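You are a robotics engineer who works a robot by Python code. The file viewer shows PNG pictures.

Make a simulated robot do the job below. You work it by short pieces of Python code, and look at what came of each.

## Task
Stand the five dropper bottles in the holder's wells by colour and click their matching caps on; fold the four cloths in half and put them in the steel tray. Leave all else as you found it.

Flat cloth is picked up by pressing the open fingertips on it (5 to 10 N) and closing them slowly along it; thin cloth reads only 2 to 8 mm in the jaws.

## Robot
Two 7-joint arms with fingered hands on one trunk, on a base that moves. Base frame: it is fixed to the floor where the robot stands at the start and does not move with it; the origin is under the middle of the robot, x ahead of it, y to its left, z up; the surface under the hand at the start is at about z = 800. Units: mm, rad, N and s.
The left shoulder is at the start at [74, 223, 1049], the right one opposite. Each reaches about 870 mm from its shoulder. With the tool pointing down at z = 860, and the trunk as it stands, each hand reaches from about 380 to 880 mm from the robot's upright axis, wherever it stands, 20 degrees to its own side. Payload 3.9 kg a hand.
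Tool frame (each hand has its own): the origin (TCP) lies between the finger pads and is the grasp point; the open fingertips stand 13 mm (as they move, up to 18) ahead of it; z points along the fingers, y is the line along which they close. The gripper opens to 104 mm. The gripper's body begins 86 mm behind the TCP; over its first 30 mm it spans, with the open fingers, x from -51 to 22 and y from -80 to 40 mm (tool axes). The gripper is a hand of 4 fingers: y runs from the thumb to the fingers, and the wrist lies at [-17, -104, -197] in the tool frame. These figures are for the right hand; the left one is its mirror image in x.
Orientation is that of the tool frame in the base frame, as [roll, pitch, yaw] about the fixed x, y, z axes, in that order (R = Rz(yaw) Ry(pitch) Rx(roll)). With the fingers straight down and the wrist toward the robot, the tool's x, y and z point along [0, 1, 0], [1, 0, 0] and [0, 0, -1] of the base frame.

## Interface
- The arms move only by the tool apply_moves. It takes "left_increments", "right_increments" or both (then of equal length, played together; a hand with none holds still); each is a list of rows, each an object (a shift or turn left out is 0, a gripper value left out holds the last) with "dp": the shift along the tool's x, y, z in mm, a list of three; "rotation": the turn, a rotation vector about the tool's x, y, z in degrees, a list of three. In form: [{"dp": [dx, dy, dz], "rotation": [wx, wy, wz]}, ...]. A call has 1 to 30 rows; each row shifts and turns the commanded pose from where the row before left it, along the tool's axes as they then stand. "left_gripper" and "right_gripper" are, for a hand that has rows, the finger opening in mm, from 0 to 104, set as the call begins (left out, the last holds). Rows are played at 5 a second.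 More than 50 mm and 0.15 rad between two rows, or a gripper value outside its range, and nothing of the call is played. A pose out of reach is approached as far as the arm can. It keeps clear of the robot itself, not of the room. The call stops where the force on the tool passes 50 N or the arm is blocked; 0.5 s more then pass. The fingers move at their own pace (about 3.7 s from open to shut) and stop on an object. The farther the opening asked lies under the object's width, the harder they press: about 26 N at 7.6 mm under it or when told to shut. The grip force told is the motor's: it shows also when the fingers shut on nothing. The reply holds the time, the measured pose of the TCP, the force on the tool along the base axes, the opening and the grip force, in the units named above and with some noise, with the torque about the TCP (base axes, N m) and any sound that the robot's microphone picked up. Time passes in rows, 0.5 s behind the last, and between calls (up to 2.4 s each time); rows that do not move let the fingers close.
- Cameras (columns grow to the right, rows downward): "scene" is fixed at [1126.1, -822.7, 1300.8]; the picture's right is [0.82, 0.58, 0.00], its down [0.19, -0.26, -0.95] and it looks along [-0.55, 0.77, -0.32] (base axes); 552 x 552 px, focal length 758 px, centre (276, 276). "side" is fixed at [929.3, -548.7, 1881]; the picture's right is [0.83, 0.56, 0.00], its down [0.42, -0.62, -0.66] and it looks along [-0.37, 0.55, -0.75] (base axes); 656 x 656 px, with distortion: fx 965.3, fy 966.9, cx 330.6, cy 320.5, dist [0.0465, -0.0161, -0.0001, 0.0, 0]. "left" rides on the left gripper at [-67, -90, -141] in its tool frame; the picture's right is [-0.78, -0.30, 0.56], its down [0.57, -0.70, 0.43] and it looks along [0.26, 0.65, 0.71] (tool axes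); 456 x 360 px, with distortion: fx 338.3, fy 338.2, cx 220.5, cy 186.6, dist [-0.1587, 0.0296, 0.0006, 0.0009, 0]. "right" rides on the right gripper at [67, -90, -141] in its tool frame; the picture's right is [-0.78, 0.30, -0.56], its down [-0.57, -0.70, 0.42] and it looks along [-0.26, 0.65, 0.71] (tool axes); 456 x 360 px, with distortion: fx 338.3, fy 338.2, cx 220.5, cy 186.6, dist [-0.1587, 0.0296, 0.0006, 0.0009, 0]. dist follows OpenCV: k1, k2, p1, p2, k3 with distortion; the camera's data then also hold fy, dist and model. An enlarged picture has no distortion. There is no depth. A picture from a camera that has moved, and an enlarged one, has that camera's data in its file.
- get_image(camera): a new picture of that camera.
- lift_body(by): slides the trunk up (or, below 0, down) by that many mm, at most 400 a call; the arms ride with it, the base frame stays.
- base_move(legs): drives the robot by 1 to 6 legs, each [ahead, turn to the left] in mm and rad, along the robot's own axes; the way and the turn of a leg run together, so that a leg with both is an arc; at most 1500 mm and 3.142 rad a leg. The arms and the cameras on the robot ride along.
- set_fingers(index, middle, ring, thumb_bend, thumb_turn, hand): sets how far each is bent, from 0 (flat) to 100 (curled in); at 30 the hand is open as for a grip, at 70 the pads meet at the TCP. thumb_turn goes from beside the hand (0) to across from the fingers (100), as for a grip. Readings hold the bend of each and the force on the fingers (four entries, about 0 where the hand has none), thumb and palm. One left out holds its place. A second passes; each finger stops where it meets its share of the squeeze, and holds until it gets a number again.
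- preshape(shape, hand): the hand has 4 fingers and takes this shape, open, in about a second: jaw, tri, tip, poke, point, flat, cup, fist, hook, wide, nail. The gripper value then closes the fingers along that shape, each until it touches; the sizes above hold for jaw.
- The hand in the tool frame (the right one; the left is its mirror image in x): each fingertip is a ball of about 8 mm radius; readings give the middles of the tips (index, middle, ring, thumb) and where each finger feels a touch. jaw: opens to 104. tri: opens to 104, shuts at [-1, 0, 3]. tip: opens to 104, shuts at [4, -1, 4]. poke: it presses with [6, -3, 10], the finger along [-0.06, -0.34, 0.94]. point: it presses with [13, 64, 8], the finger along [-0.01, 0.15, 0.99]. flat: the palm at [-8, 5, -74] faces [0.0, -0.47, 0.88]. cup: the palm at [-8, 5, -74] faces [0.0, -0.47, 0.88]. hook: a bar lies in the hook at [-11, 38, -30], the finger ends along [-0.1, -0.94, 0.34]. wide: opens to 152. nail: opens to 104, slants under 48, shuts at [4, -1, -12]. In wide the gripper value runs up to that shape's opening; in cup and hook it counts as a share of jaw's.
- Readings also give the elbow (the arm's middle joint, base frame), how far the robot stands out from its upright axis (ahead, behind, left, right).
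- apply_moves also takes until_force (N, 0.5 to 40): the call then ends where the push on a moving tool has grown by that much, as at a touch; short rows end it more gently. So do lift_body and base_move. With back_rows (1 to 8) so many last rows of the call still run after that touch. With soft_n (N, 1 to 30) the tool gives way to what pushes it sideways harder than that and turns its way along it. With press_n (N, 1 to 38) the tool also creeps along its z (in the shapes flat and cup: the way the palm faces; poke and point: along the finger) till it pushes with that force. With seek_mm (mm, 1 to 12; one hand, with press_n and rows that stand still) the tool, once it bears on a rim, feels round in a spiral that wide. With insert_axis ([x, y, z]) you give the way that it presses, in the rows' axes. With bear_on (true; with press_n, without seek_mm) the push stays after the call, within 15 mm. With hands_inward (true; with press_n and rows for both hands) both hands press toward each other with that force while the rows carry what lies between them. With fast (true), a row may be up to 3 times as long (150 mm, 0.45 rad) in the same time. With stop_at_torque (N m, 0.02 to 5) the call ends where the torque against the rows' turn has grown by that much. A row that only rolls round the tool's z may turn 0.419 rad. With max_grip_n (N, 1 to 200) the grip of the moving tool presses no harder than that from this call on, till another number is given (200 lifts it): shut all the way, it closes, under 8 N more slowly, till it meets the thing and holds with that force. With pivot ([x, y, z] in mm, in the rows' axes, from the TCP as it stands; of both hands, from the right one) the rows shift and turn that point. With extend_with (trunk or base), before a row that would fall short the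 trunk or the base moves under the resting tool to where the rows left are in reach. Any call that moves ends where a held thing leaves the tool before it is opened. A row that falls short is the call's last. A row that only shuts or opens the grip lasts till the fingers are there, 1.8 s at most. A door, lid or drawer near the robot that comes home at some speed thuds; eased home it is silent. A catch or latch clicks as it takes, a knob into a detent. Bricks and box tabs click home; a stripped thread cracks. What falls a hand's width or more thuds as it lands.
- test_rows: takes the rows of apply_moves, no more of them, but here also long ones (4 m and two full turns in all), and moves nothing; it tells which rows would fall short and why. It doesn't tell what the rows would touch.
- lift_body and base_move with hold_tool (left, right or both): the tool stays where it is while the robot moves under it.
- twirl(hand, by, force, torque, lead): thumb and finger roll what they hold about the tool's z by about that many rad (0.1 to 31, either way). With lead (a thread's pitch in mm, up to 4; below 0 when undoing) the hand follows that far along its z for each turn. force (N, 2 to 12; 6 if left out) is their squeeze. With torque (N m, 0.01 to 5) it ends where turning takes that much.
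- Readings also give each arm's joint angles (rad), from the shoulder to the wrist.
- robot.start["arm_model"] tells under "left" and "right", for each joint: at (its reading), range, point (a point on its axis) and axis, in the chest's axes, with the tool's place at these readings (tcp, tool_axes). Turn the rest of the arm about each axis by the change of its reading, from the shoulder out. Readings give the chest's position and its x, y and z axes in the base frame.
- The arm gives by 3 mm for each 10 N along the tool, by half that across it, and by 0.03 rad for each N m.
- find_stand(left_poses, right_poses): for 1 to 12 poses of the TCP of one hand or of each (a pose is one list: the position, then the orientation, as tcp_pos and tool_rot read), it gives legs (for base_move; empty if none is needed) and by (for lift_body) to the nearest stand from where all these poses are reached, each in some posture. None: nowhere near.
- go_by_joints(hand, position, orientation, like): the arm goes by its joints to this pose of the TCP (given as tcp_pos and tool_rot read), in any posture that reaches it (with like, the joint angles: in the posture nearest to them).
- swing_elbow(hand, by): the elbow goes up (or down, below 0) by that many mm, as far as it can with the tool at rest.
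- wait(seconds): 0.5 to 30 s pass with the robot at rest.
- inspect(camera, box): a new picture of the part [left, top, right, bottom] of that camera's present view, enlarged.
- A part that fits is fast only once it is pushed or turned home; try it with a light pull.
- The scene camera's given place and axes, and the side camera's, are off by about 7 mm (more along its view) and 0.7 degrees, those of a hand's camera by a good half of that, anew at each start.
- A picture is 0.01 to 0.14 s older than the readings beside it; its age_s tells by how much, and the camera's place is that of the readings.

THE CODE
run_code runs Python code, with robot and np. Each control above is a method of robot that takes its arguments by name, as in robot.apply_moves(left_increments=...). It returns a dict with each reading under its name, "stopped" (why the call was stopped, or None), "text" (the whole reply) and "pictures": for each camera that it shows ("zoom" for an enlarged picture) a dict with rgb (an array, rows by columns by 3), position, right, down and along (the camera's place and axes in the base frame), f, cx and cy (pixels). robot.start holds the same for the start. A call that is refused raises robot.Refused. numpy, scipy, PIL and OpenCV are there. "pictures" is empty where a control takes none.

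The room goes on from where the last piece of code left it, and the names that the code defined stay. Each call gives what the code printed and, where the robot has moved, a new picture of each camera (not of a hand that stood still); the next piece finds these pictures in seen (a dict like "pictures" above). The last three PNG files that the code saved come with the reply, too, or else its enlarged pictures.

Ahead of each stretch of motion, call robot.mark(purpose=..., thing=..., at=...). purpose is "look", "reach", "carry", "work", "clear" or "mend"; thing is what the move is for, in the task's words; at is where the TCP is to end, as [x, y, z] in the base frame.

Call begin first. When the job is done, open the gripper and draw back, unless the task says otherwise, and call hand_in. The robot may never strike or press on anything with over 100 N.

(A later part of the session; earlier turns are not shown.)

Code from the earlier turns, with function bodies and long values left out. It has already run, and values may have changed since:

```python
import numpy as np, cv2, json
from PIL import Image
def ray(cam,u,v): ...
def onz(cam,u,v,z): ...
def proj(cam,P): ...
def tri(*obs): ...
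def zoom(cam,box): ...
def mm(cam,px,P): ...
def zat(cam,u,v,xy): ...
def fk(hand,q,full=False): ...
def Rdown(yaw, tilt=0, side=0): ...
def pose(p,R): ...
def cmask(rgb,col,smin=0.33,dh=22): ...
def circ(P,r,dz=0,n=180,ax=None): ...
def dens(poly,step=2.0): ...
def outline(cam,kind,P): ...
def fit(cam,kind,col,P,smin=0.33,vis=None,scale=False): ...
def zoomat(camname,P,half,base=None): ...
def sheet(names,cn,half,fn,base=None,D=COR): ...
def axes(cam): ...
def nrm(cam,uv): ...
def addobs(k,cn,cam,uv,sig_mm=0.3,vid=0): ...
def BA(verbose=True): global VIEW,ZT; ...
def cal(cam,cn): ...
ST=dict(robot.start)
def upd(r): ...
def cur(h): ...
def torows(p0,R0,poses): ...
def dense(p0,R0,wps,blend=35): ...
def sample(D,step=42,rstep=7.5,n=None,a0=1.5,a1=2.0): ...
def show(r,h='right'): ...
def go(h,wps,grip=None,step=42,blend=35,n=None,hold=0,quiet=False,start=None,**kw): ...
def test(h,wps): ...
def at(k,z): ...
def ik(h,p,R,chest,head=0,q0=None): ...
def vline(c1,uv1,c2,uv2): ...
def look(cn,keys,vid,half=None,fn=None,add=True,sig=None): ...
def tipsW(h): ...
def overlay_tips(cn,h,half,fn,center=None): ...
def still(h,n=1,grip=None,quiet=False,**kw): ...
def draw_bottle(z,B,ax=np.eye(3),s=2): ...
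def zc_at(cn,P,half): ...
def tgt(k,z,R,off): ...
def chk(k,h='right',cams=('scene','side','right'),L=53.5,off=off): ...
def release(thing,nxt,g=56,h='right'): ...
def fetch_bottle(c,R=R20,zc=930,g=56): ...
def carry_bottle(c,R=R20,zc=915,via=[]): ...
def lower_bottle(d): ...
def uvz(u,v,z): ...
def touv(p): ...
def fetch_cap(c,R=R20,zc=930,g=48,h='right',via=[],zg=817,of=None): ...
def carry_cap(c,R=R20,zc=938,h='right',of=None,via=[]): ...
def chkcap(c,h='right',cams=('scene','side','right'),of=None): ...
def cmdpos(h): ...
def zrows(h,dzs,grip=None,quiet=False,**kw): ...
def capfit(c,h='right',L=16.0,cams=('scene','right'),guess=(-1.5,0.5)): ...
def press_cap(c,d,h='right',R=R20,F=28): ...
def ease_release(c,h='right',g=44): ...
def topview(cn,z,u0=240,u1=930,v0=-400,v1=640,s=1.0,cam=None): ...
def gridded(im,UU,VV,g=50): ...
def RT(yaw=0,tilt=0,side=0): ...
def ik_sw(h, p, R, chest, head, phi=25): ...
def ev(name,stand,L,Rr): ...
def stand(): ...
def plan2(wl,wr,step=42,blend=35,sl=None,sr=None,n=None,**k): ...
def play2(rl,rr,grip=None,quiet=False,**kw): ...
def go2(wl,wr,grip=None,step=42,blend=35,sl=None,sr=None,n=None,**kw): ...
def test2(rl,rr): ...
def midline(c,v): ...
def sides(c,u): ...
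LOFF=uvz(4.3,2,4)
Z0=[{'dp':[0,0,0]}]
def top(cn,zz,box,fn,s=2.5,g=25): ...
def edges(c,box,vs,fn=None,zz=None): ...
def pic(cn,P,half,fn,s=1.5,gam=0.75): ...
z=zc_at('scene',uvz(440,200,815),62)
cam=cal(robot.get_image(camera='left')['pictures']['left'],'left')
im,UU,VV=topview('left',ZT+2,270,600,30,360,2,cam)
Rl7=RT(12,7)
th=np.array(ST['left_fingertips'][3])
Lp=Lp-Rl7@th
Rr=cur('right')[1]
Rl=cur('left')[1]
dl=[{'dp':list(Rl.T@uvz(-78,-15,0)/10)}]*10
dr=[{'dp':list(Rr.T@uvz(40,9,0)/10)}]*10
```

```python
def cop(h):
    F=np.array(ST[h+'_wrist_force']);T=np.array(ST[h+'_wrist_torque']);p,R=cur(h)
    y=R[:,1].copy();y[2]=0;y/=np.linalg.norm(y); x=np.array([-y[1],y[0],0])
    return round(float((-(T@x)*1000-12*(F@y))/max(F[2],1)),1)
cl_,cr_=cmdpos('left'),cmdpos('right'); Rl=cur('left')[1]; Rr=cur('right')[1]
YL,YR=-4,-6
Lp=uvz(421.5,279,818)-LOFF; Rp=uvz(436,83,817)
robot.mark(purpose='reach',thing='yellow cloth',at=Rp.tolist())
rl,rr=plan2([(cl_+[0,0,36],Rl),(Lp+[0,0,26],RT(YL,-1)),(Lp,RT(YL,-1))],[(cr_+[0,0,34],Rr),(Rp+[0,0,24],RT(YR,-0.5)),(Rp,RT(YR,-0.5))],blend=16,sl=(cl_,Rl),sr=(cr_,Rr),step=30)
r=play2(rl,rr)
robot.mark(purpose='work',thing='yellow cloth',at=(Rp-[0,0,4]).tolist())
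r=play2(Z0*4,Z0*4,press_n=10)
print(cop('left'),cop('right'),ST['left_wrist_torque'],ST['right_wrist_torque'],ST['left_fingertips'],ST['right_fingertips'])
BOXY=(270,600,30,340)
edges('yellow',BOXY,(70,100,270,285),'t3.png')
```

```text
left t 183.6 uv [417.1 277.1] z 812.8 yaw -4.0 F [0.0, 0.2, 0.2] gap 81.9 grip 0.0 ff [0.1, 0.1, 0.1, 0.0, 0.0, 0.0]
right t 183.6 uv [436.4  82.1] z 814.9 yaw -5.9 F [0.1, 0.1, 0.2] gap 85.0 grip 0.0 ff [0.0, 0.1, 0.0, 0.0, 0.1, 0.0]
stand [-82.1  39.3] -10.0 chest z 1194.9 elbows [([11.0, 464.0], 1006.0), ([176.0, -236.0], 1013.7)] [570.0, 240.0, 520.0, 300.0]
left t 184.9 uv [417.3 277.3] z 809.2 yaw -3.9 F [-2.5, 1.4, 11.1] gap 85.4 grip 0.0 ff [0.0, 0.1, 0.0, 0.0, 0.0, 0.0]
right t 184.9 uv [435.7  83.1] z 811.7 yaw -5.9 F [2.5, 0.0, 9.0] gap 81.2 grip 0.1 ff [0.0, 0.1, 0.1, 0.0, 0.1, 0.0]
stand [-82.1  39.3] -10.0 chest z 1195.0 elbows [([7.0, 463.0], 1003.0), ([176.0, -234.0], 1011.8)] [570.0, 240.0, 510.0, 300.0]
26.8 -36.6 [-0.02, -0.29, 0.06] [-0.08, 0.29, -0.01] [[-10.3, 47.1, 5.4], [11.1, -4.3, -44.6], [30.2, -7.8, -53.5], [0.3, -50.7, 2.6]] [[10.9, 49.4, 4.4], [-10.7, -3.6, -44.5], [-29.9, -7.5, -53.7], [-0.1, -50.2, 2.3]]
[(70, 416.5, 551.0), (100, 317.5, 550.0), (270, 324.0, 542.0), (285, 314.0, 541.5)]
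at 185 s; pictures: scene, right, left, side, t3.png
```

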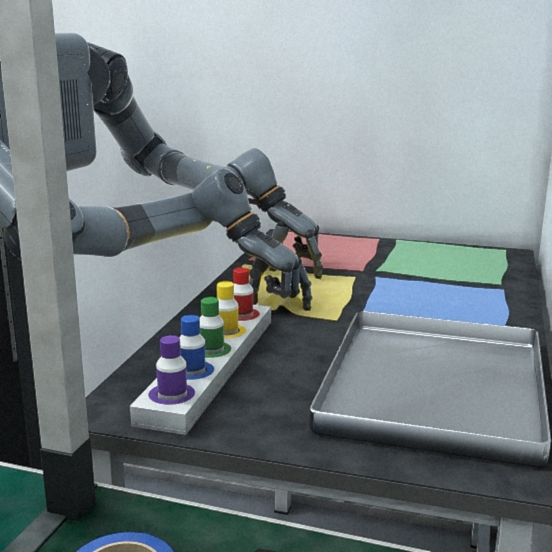

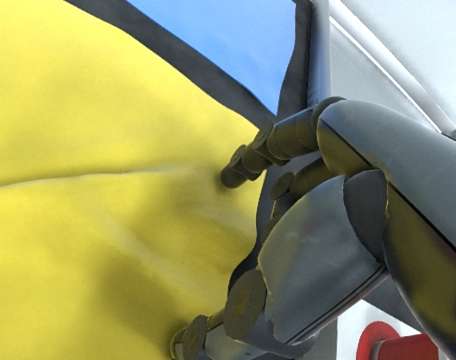

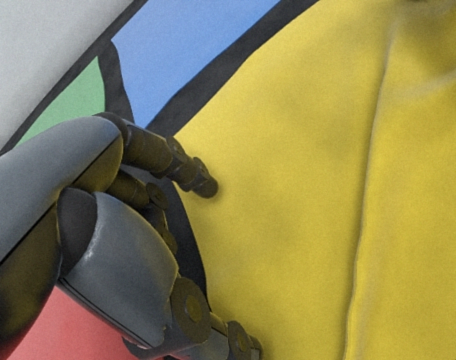

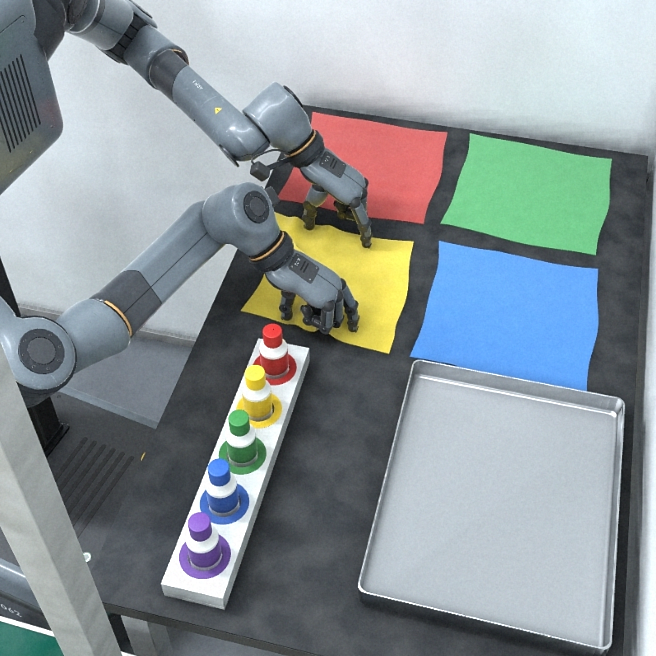

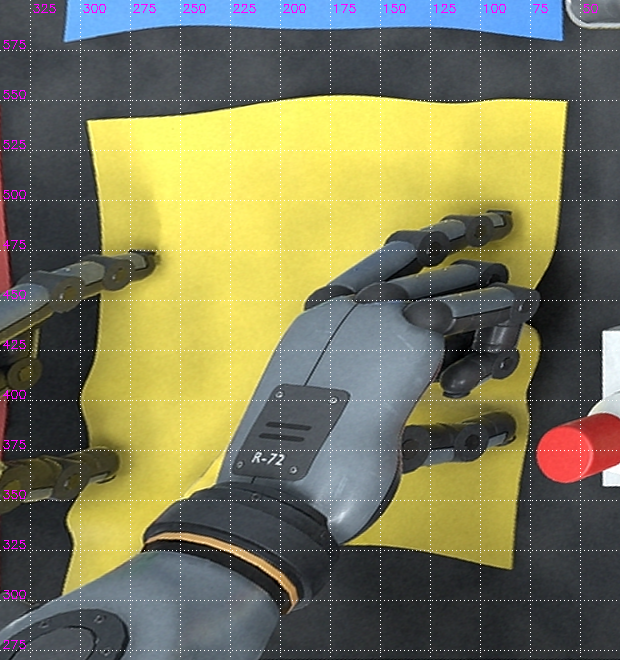

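```python
def tiltrow(d): return [{'dp':[0,0,0],'rotation':[-d,0,0]}]
r=play2(tiltrow(0.5)+Z0*2,tiltrow(-0.9)+Z0*2,press_n=10,quiet=True); print(cop('left'),cop('right'),ST['left_wrist_force'],ST['right_wrist_force'])
r=play2(Z0*2,Z0*2,grip=50,press_n=10,max_grip_n=20)
print(cop('left'),cop('right'),ST['left_fingertips'],ST['right_fingertips'])
edges('yellow',BOXY,(70,100,270,285),'t3.png')
pic('scene',uvz(430,170,815),60,'t1.png',2,0.65); _=pic('side',uvz(430,190,810),110,'t2.png',1.6,0.9)
```

```text
-10.3 -8.0 [-0.8, 1.4, 10.5] [1.2, 0.5, 10.4]
left t 187.5 uv [414.4 276.4] z 808.9 yaw -4.4 F [-4.3, -1.2, 9.7] gap 27.6 grip 3.6 ff [0.0, 0.0, 0.1, 0.0, 1.4, 0.0]
right t 187.5 uv [434.4  83.8] z 811.9 yaw -5.7 F [-0.8, 0.2, 8.5] gap 20.3 grip 1.5 ff [0.0, 0.0, 0.1, 0.1, 0.0, 0.0]
stand [-82.3  39.2] -10.0 chest z 1195.0 elbows [([7.0, 464.0], 1003.9), ([176.0, -234.0], 1012.0)] [550.0, 240.0, 520.0, 300.0]
-20.5 -18.9 [[-8.7, 12.5, 2.4], [11.6, -2.9, -53.6], [30.5, -7.4, -61.9], [-0.4, -18.6, 0.7]] [[7.8, 12.4, 1.7], [-10.9, -3.6, -54.7], [-29.8, -5.4, -63.8], [0.3, -13.3, 1.1]]
[(70, 355.5, 516.0), (100, 351.0, 517.0), (270, 324.5, 503.5), (285, 324.5, 501.0)]
at 188 s; pictures: scene, right, left, side, t3.png, t1.png, t2.png
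```

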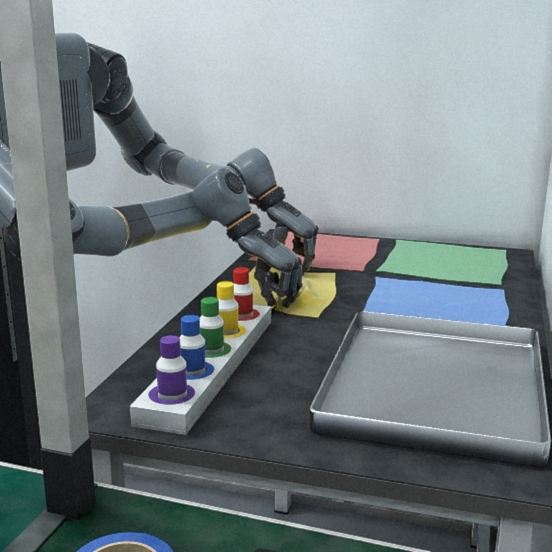

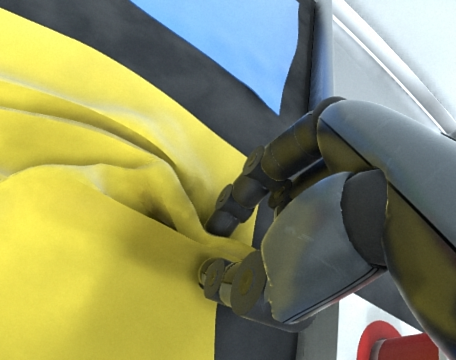

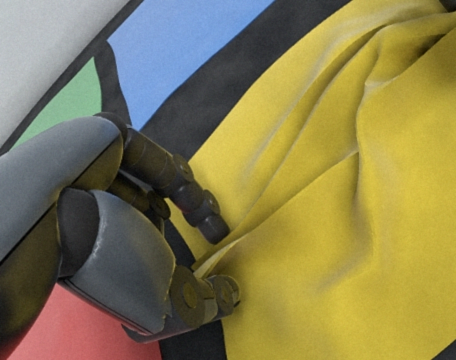

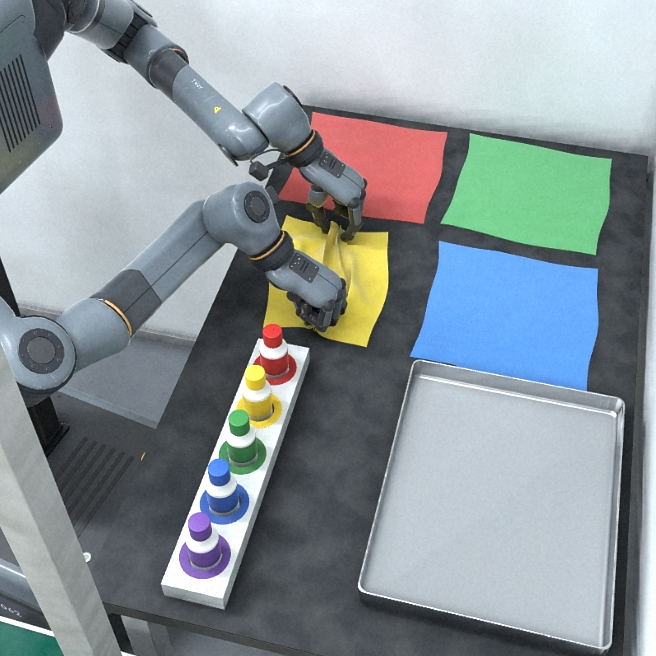

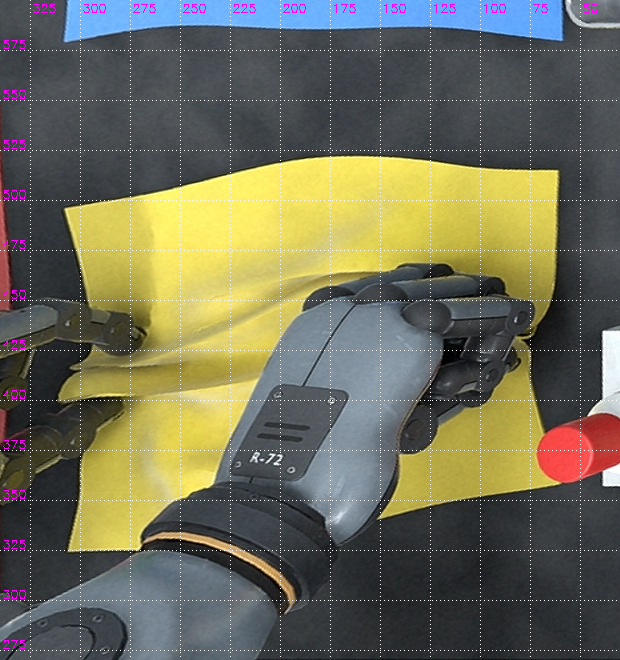

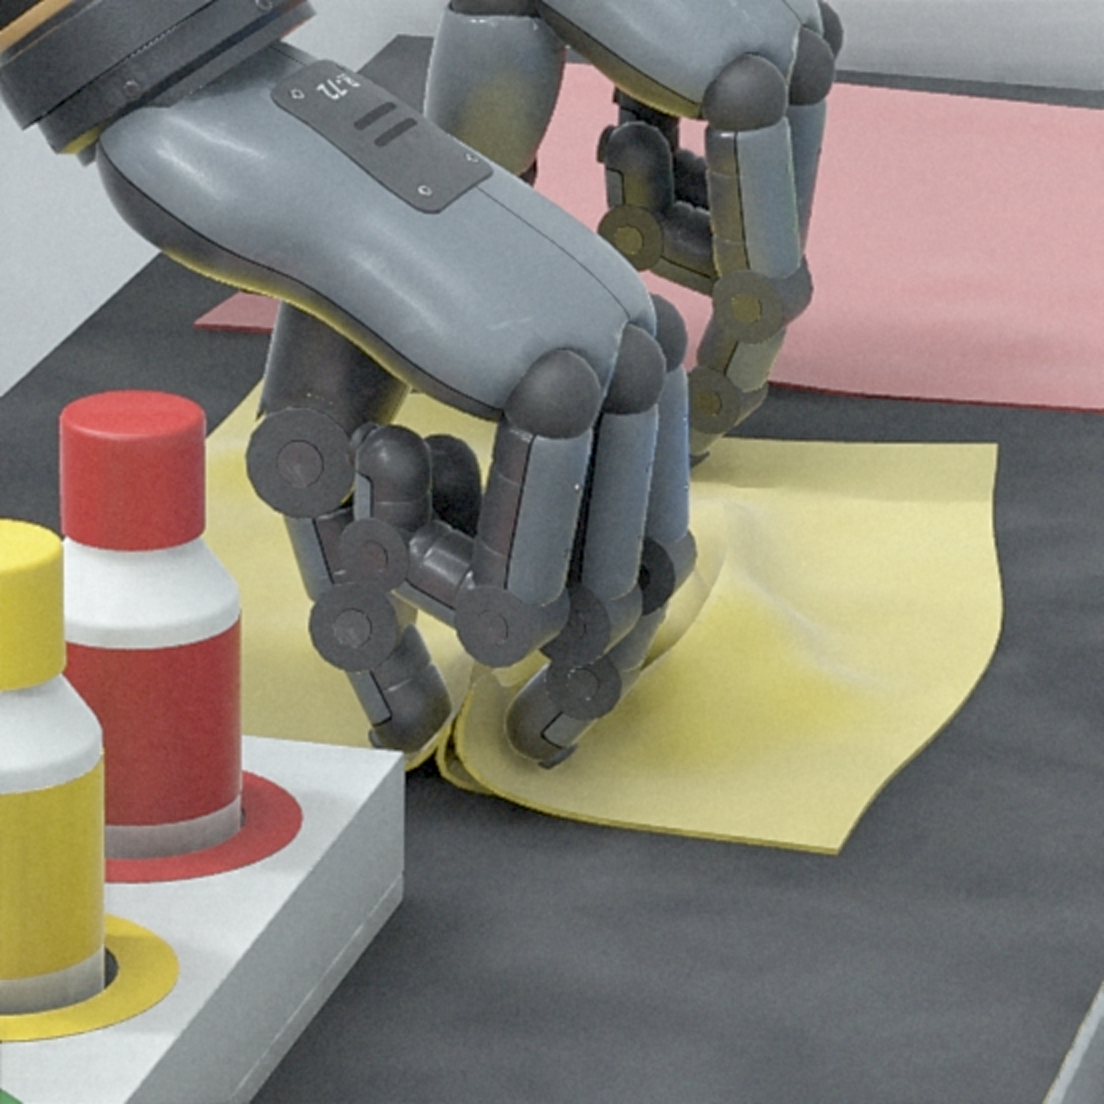

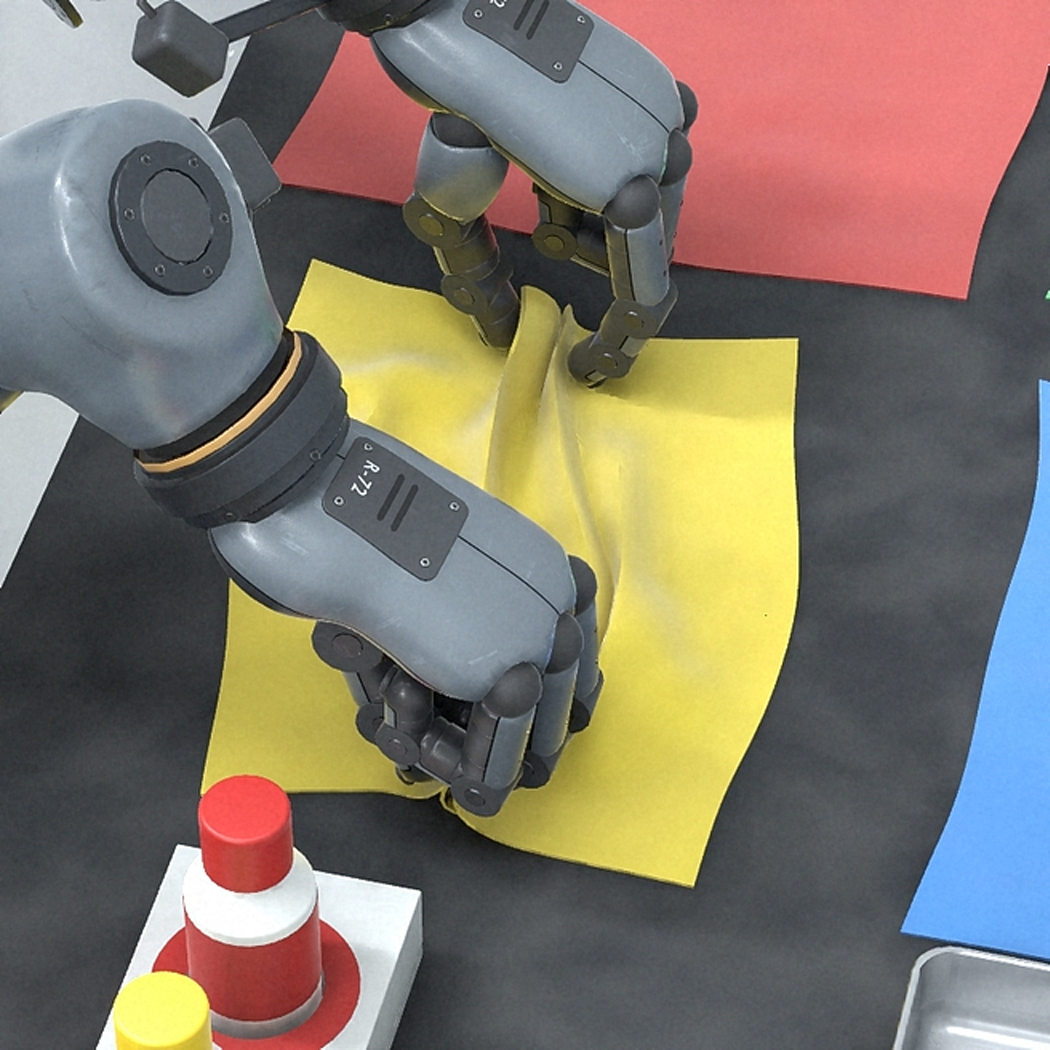

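```python
r=play2(Z0*2,Z0*2,grip=0,max_grip_n=18)
print(ST['left_fingertips'],ST['right_fingertips'])
if not r['stopped']:
    up=[{'dp':[0,0,-d]} for d in (6,9,12,12,8)]
    r=play2(up,up); print(ST['left_fingertips'],ST['right_fingertips'])
pic('scene',uvz(430,170,830),62,'t1.png',2,0.65); _=pic('side',uvz(430,190,820),110,'t2.png',1.6,0.9)
```

```text
left t 188.8 uv [414.7 276. ] z 809.0 yaw -4.4 F [-4.5, -2.3, 8.6] gap 12.9 grip 17.5 ff [0.0, 0.1, 0.0, 0.1, 1.2, 0.0]
right t 188.8 uv [435.1  83.1] z 812.2 yaw -5.8 F [-0.2, -0.5, 9.5] gap 11.5 grip 17.8 ff [0.0, 0.1, 0.0, 0.0, 0.0, 0.1]
stand [-82.1  39.3] -10.0 chest z 1195.0 elbows [([7.0, 464.0], 1003.9), ([176.0, -234.0], 1012.0)] [550.0, 240.0, 520.0, 300.0]
[[-6.6, 4.2, 1.8], [10.9, -3.7, -57.0], [29.9, -3.8, -63.7], [0.4, -12.5, 1.3]] [[6.8, 6.3, 1.1], [-10.9, -3.0, -57.0], [-30.4, -4.6, -63.4], [-0.8, -10.1, 1.3]]
left t 190.2 uv [416.6 277.2] z 851.6 yaw -4.3 F [0.2, 0.0, -0.2] gap 6.3 grip 18.3 ff [0.0, 0.0, 0.0, 0.1, 0.0, 0.0]
right t 190.2 uv [436.7  82.9] z 853.6 yaw -5.8 F [0.0, 0.5, -0.3] gap 6.3 grip 17.8 ff [0.0, 0.0, 0.0, 0.0, 0.0, 0.1]
stand [-82.1  39.3] -10.0 chest z 1194.8 elbows [([13.0, 473.0], 1015.1), ([182.0, -237.0], 1021.0)] [560.0, 240.0, 530.0, 300.0]
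[[-6.9, 4.3, 1.6], [11.1, -2.1, -56.9], [29.9, -3.8, -63.7], [2.1, -9.8, 0.9]] [[7.0, 5.0, 2.2], [-10.9, -2.4, -57.7], [-29.9, -5.2, -65.4], [-2.8, -9.6, 1.5]]
at 190 s; pictures: scene, right, left, side, t1.png, t2.png
```

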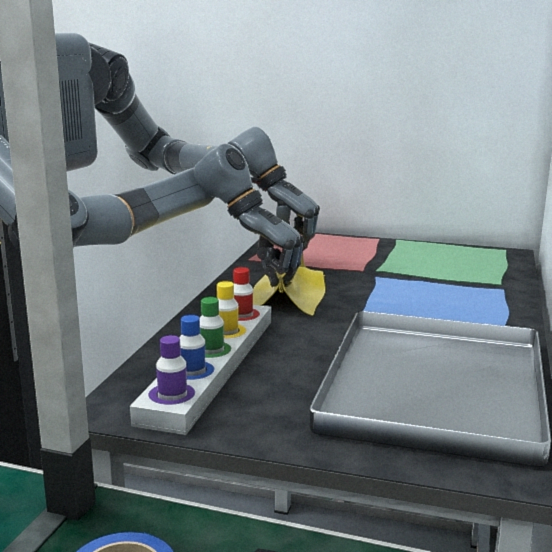

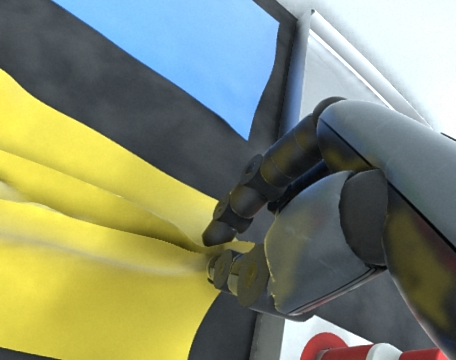

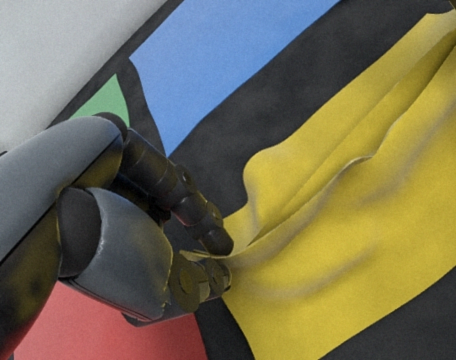

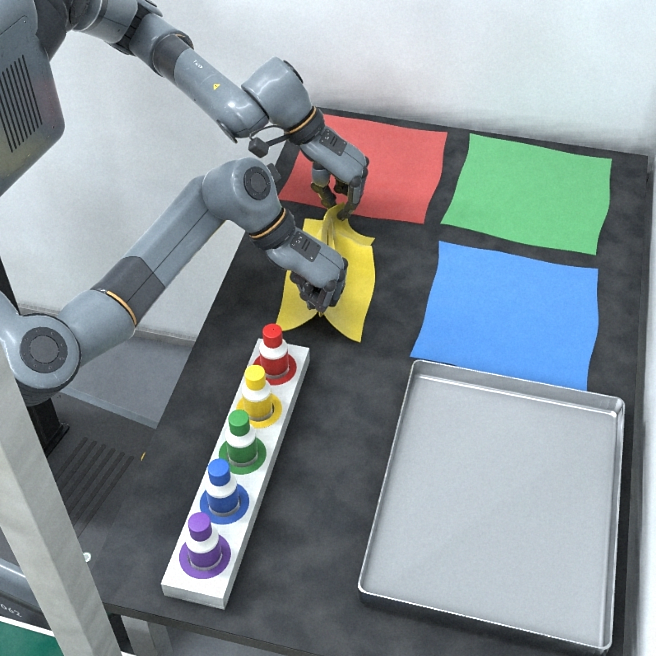

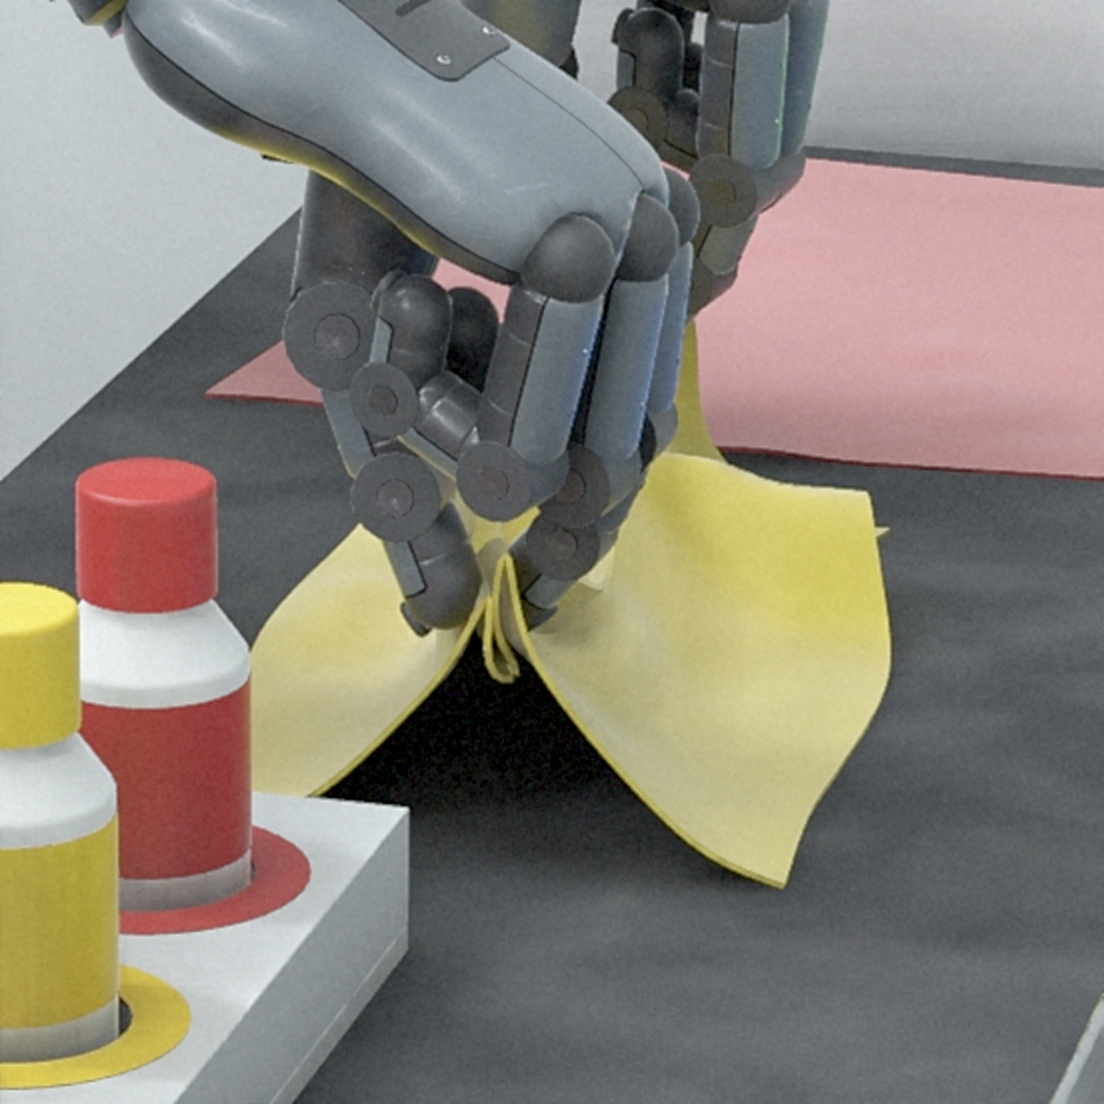

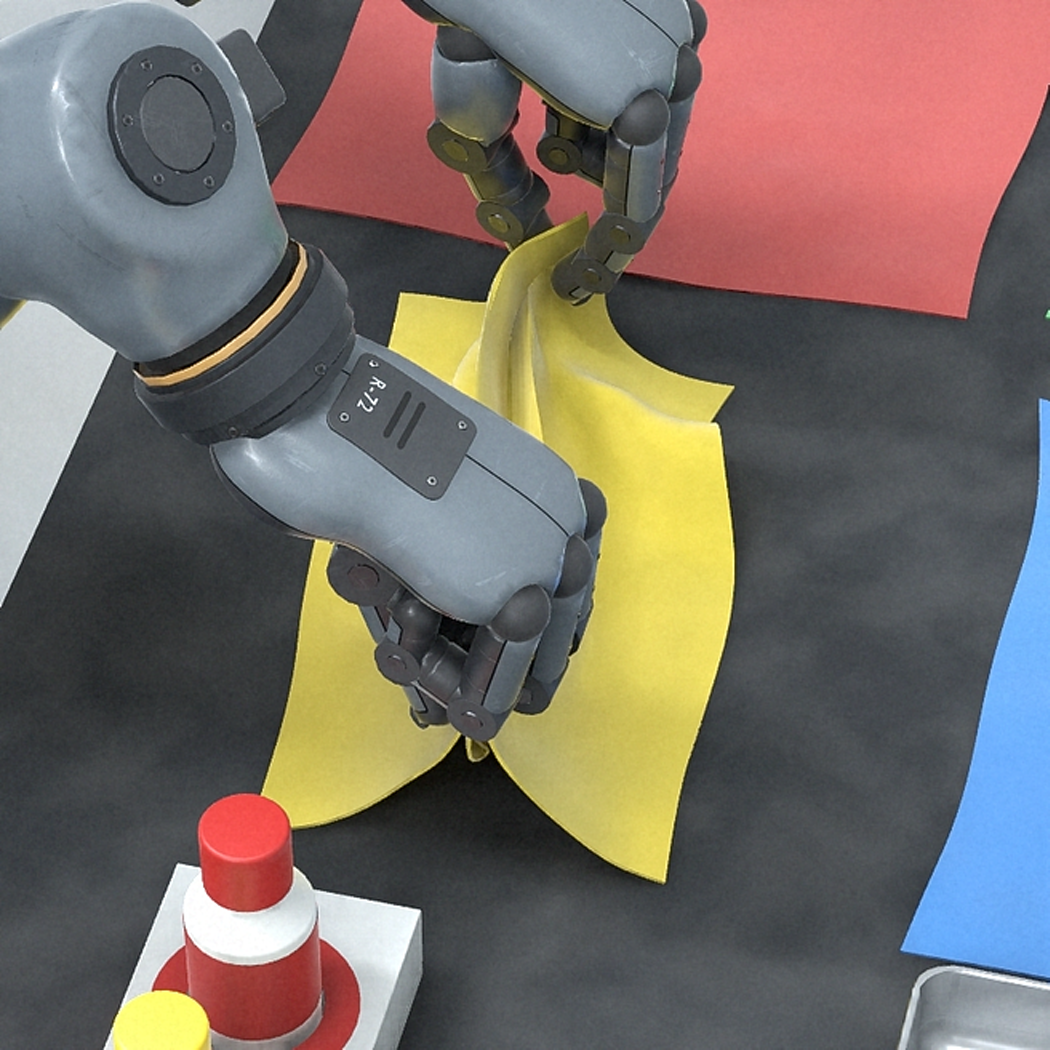

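```python
def LR(u,vc,z,R,sp=210,Rr=None):
    return (uvz(u,vc+sp/2,z)-LOFF,R),(uvz(u,vc-sp/2,z),R if Rr is None else Rr)
def split(W): return [w[0] for w in W],[w[1] for w in W]
robot.mark(purpose='carry',thing='yellow cloth',at=uvz(700,-230,935).tolist())
W=[LR(455,180,935,RT(-3,0),204),LR(585,135,950,RT(0,5),208),LR(700,-125,935,RT(0,15),210)]
rl,rr=plan2(*split(W),step=34,blend=60)
if test2(rl,rr): r=play2(rl,rr)
print(ST['left_fingertips'],ST['right_fingertips'])
pic('scene',uvz(700,-125,890),110,'t1.png',2,0.75); _=pic('side',uvz(700,-125,880),130,'t2.png',1.6,0.9)
```

```text
every row is in reach
left t 194.1 uv [696.8 -21.5] z 930.2 yaw 0.3 F [0.1, -0.8, -0.6] gap 5.6 grip 18.0 ff [0.1, 0.1, 0.0, 0.0, 0.2, 0.1]
right t 194.1 uv [ 699.3 -230.7] z 934.7 yaw -0.1 F [-0.2, 1.0, -0.1] gap 6.3 grip 17.5 ff [0.0, 0.0, 0.1, 0.0, 0.1, 0.0]
stand [-82.2  39.2] -10.0 chest z 1194.7 elbows [([285.0, 221.0], 1050.9), ([204.0, -317.0], 1104.0)] [850.0, 240.0, 330.0, 370.0]
[[-6.6, 5.7, 2.4], [11.1, -2.1, -56.9], [29.9, -3.8, -63.7], [2.0, -8.5, 2.3]] [[7.0, 5.0, 2.2], [-10.9, -2.4, -57.7], [-29.9, -5.2, -65.4], [-2.8, -9.6, 1.5]]
at 194 s; pictures: scene, right, left, side, t1.png, t2.png
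```

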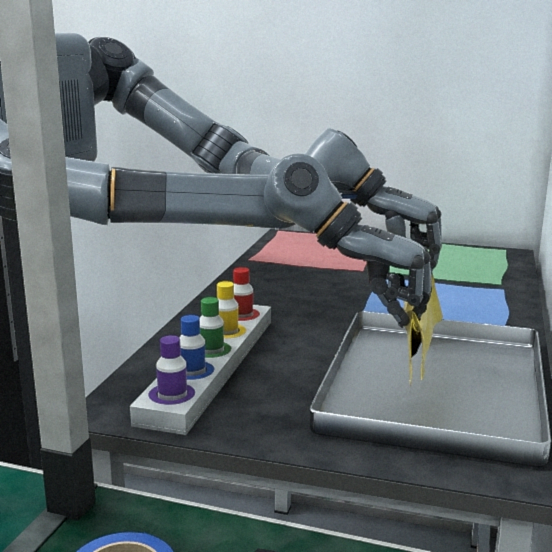

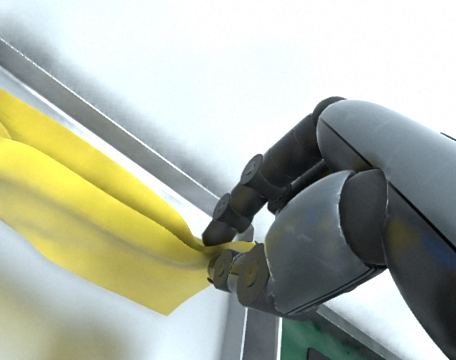

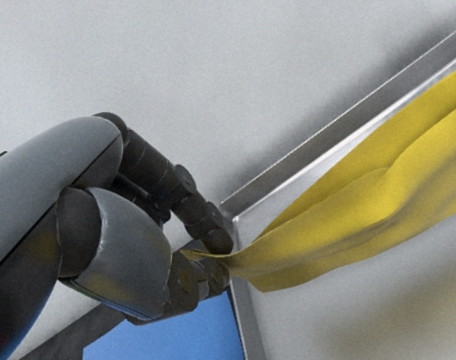

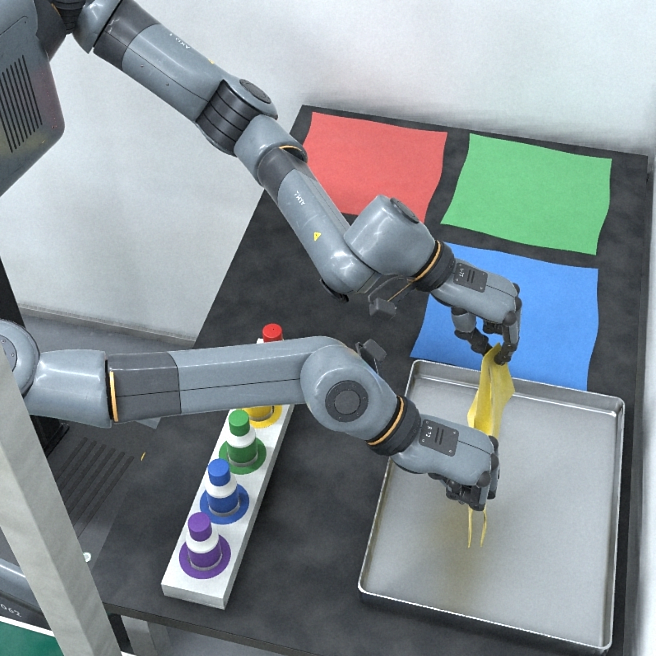

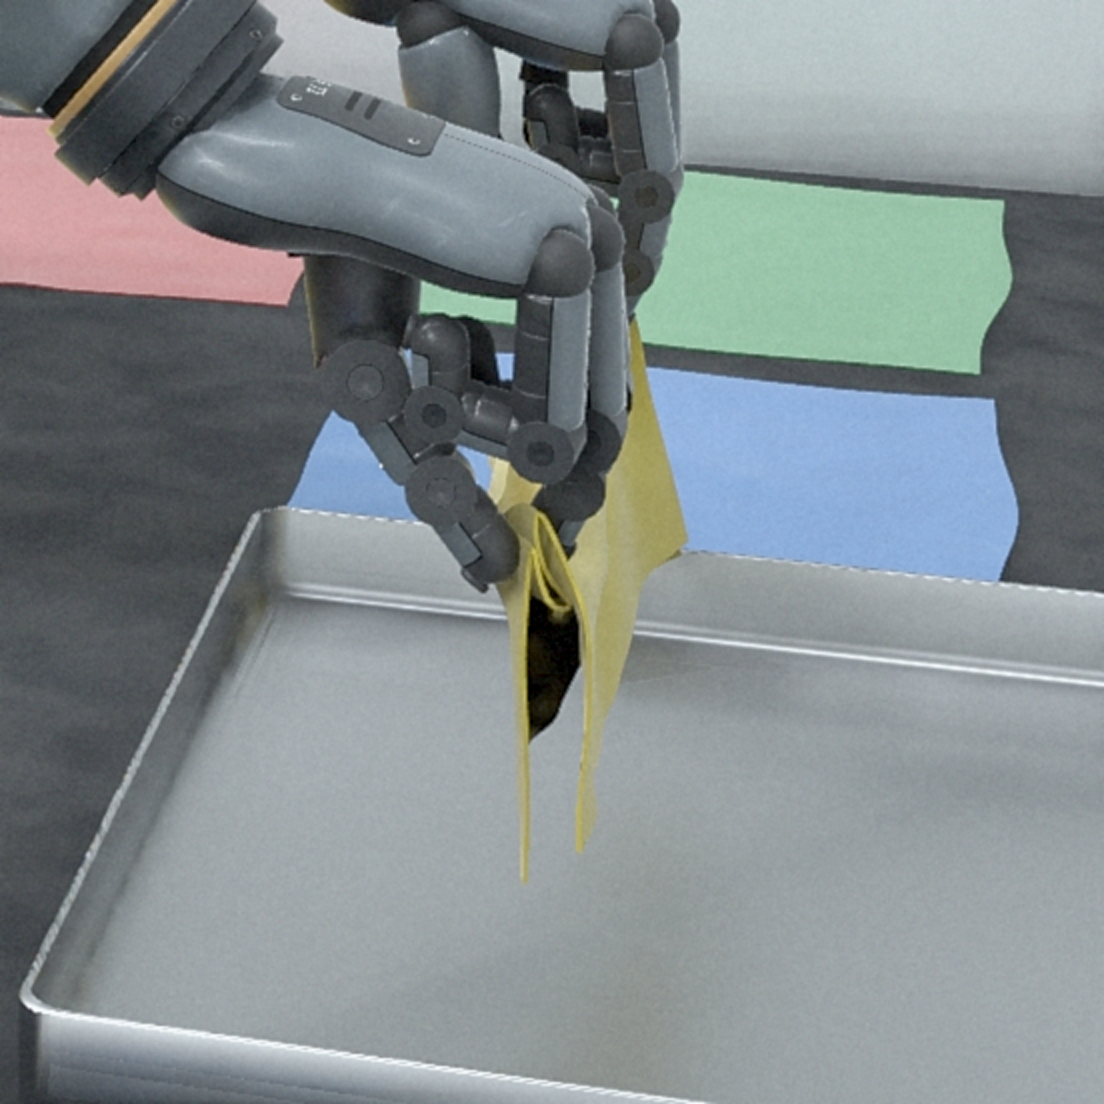

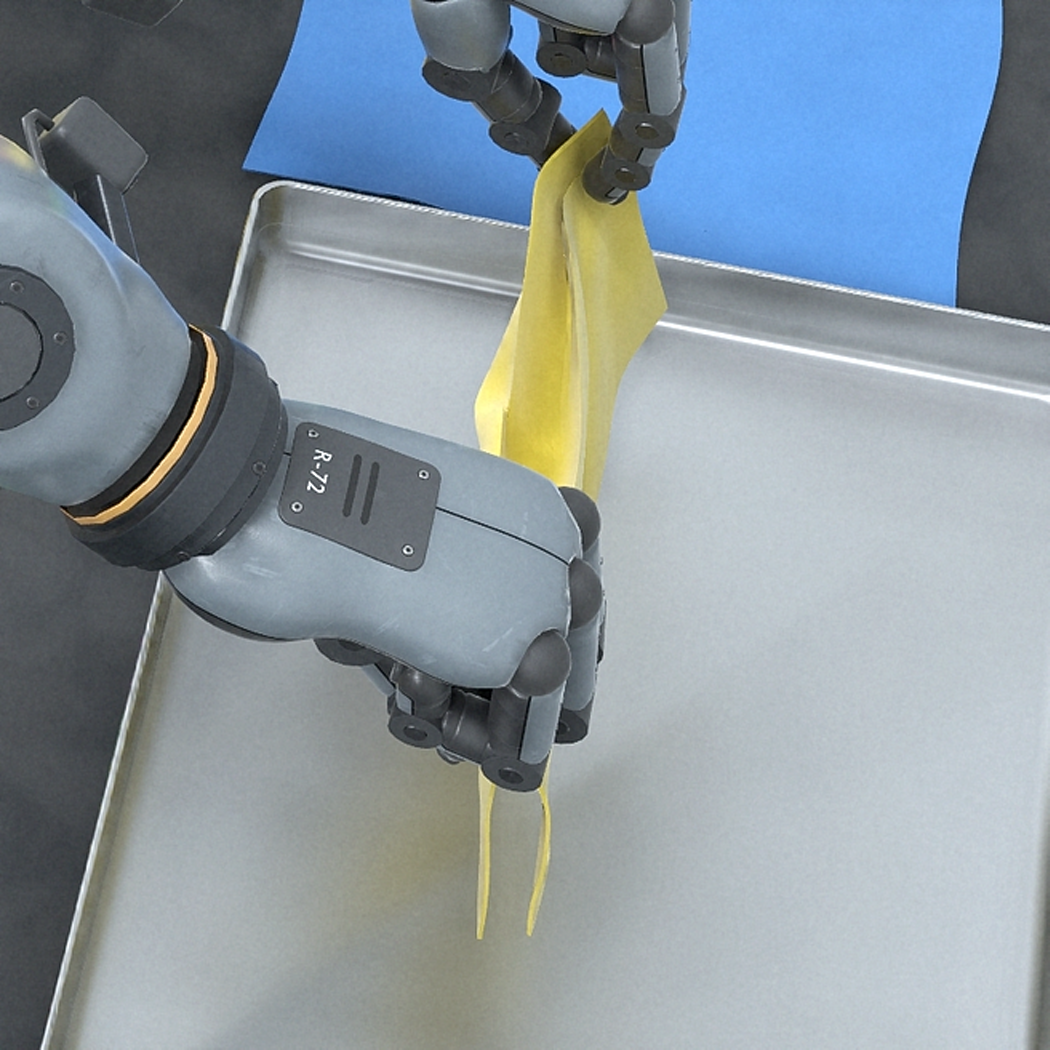

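```python
robot.mark(purpose='carry',thing='yellow cloth',at=uvz(652,-230,821).tolist())
W=[LR(742,-125,884,RT(0,15),210),LR(705,-125,864,RT(0,15),210),LR(674,-125,840,RT(0,15),210),LR(652,-125,821,RT(0,15),210)]
rl,rr=plan2(*split(W),step=17,blend=14)
if test2(rl,rr): r=play2(rl,rr)
pic('scene',uvz(690,-125,830),105,'t1.png',2,0.75); _=pic('side',uvz(700,-125,830),130,'t2.png',1.6,0.9)
```

```text
every row is in reach
left t 197.2 uv [647.5 -22.5] z 816.2 yaw 0.0 F [0.1, -0.1, -0.1] gap 5.6 grip 18.0 ff [0.1, 0.1, 0.1, 0.0, 0.0, 0.1]
right t 197.2 uv [ 652.2 -230.4] z 821.7 yaw -0.1 F [0.5, 0.4, 1.3] gap 6.3 grip 17.5 ff [0.0, 0.0, 0.1, 0.0, 0.0, 0.1]
stand [-82.1  39.3] -10.0 chest z 1195.8 elbows [([246.0, 235.0], 1001.0), ([161.0, -313.0], 1029.9)] [810.0, 240.0, 330.0, 380.0]
at 197 s; pictures: scene, right, left, side, t1.png, t2.png
```

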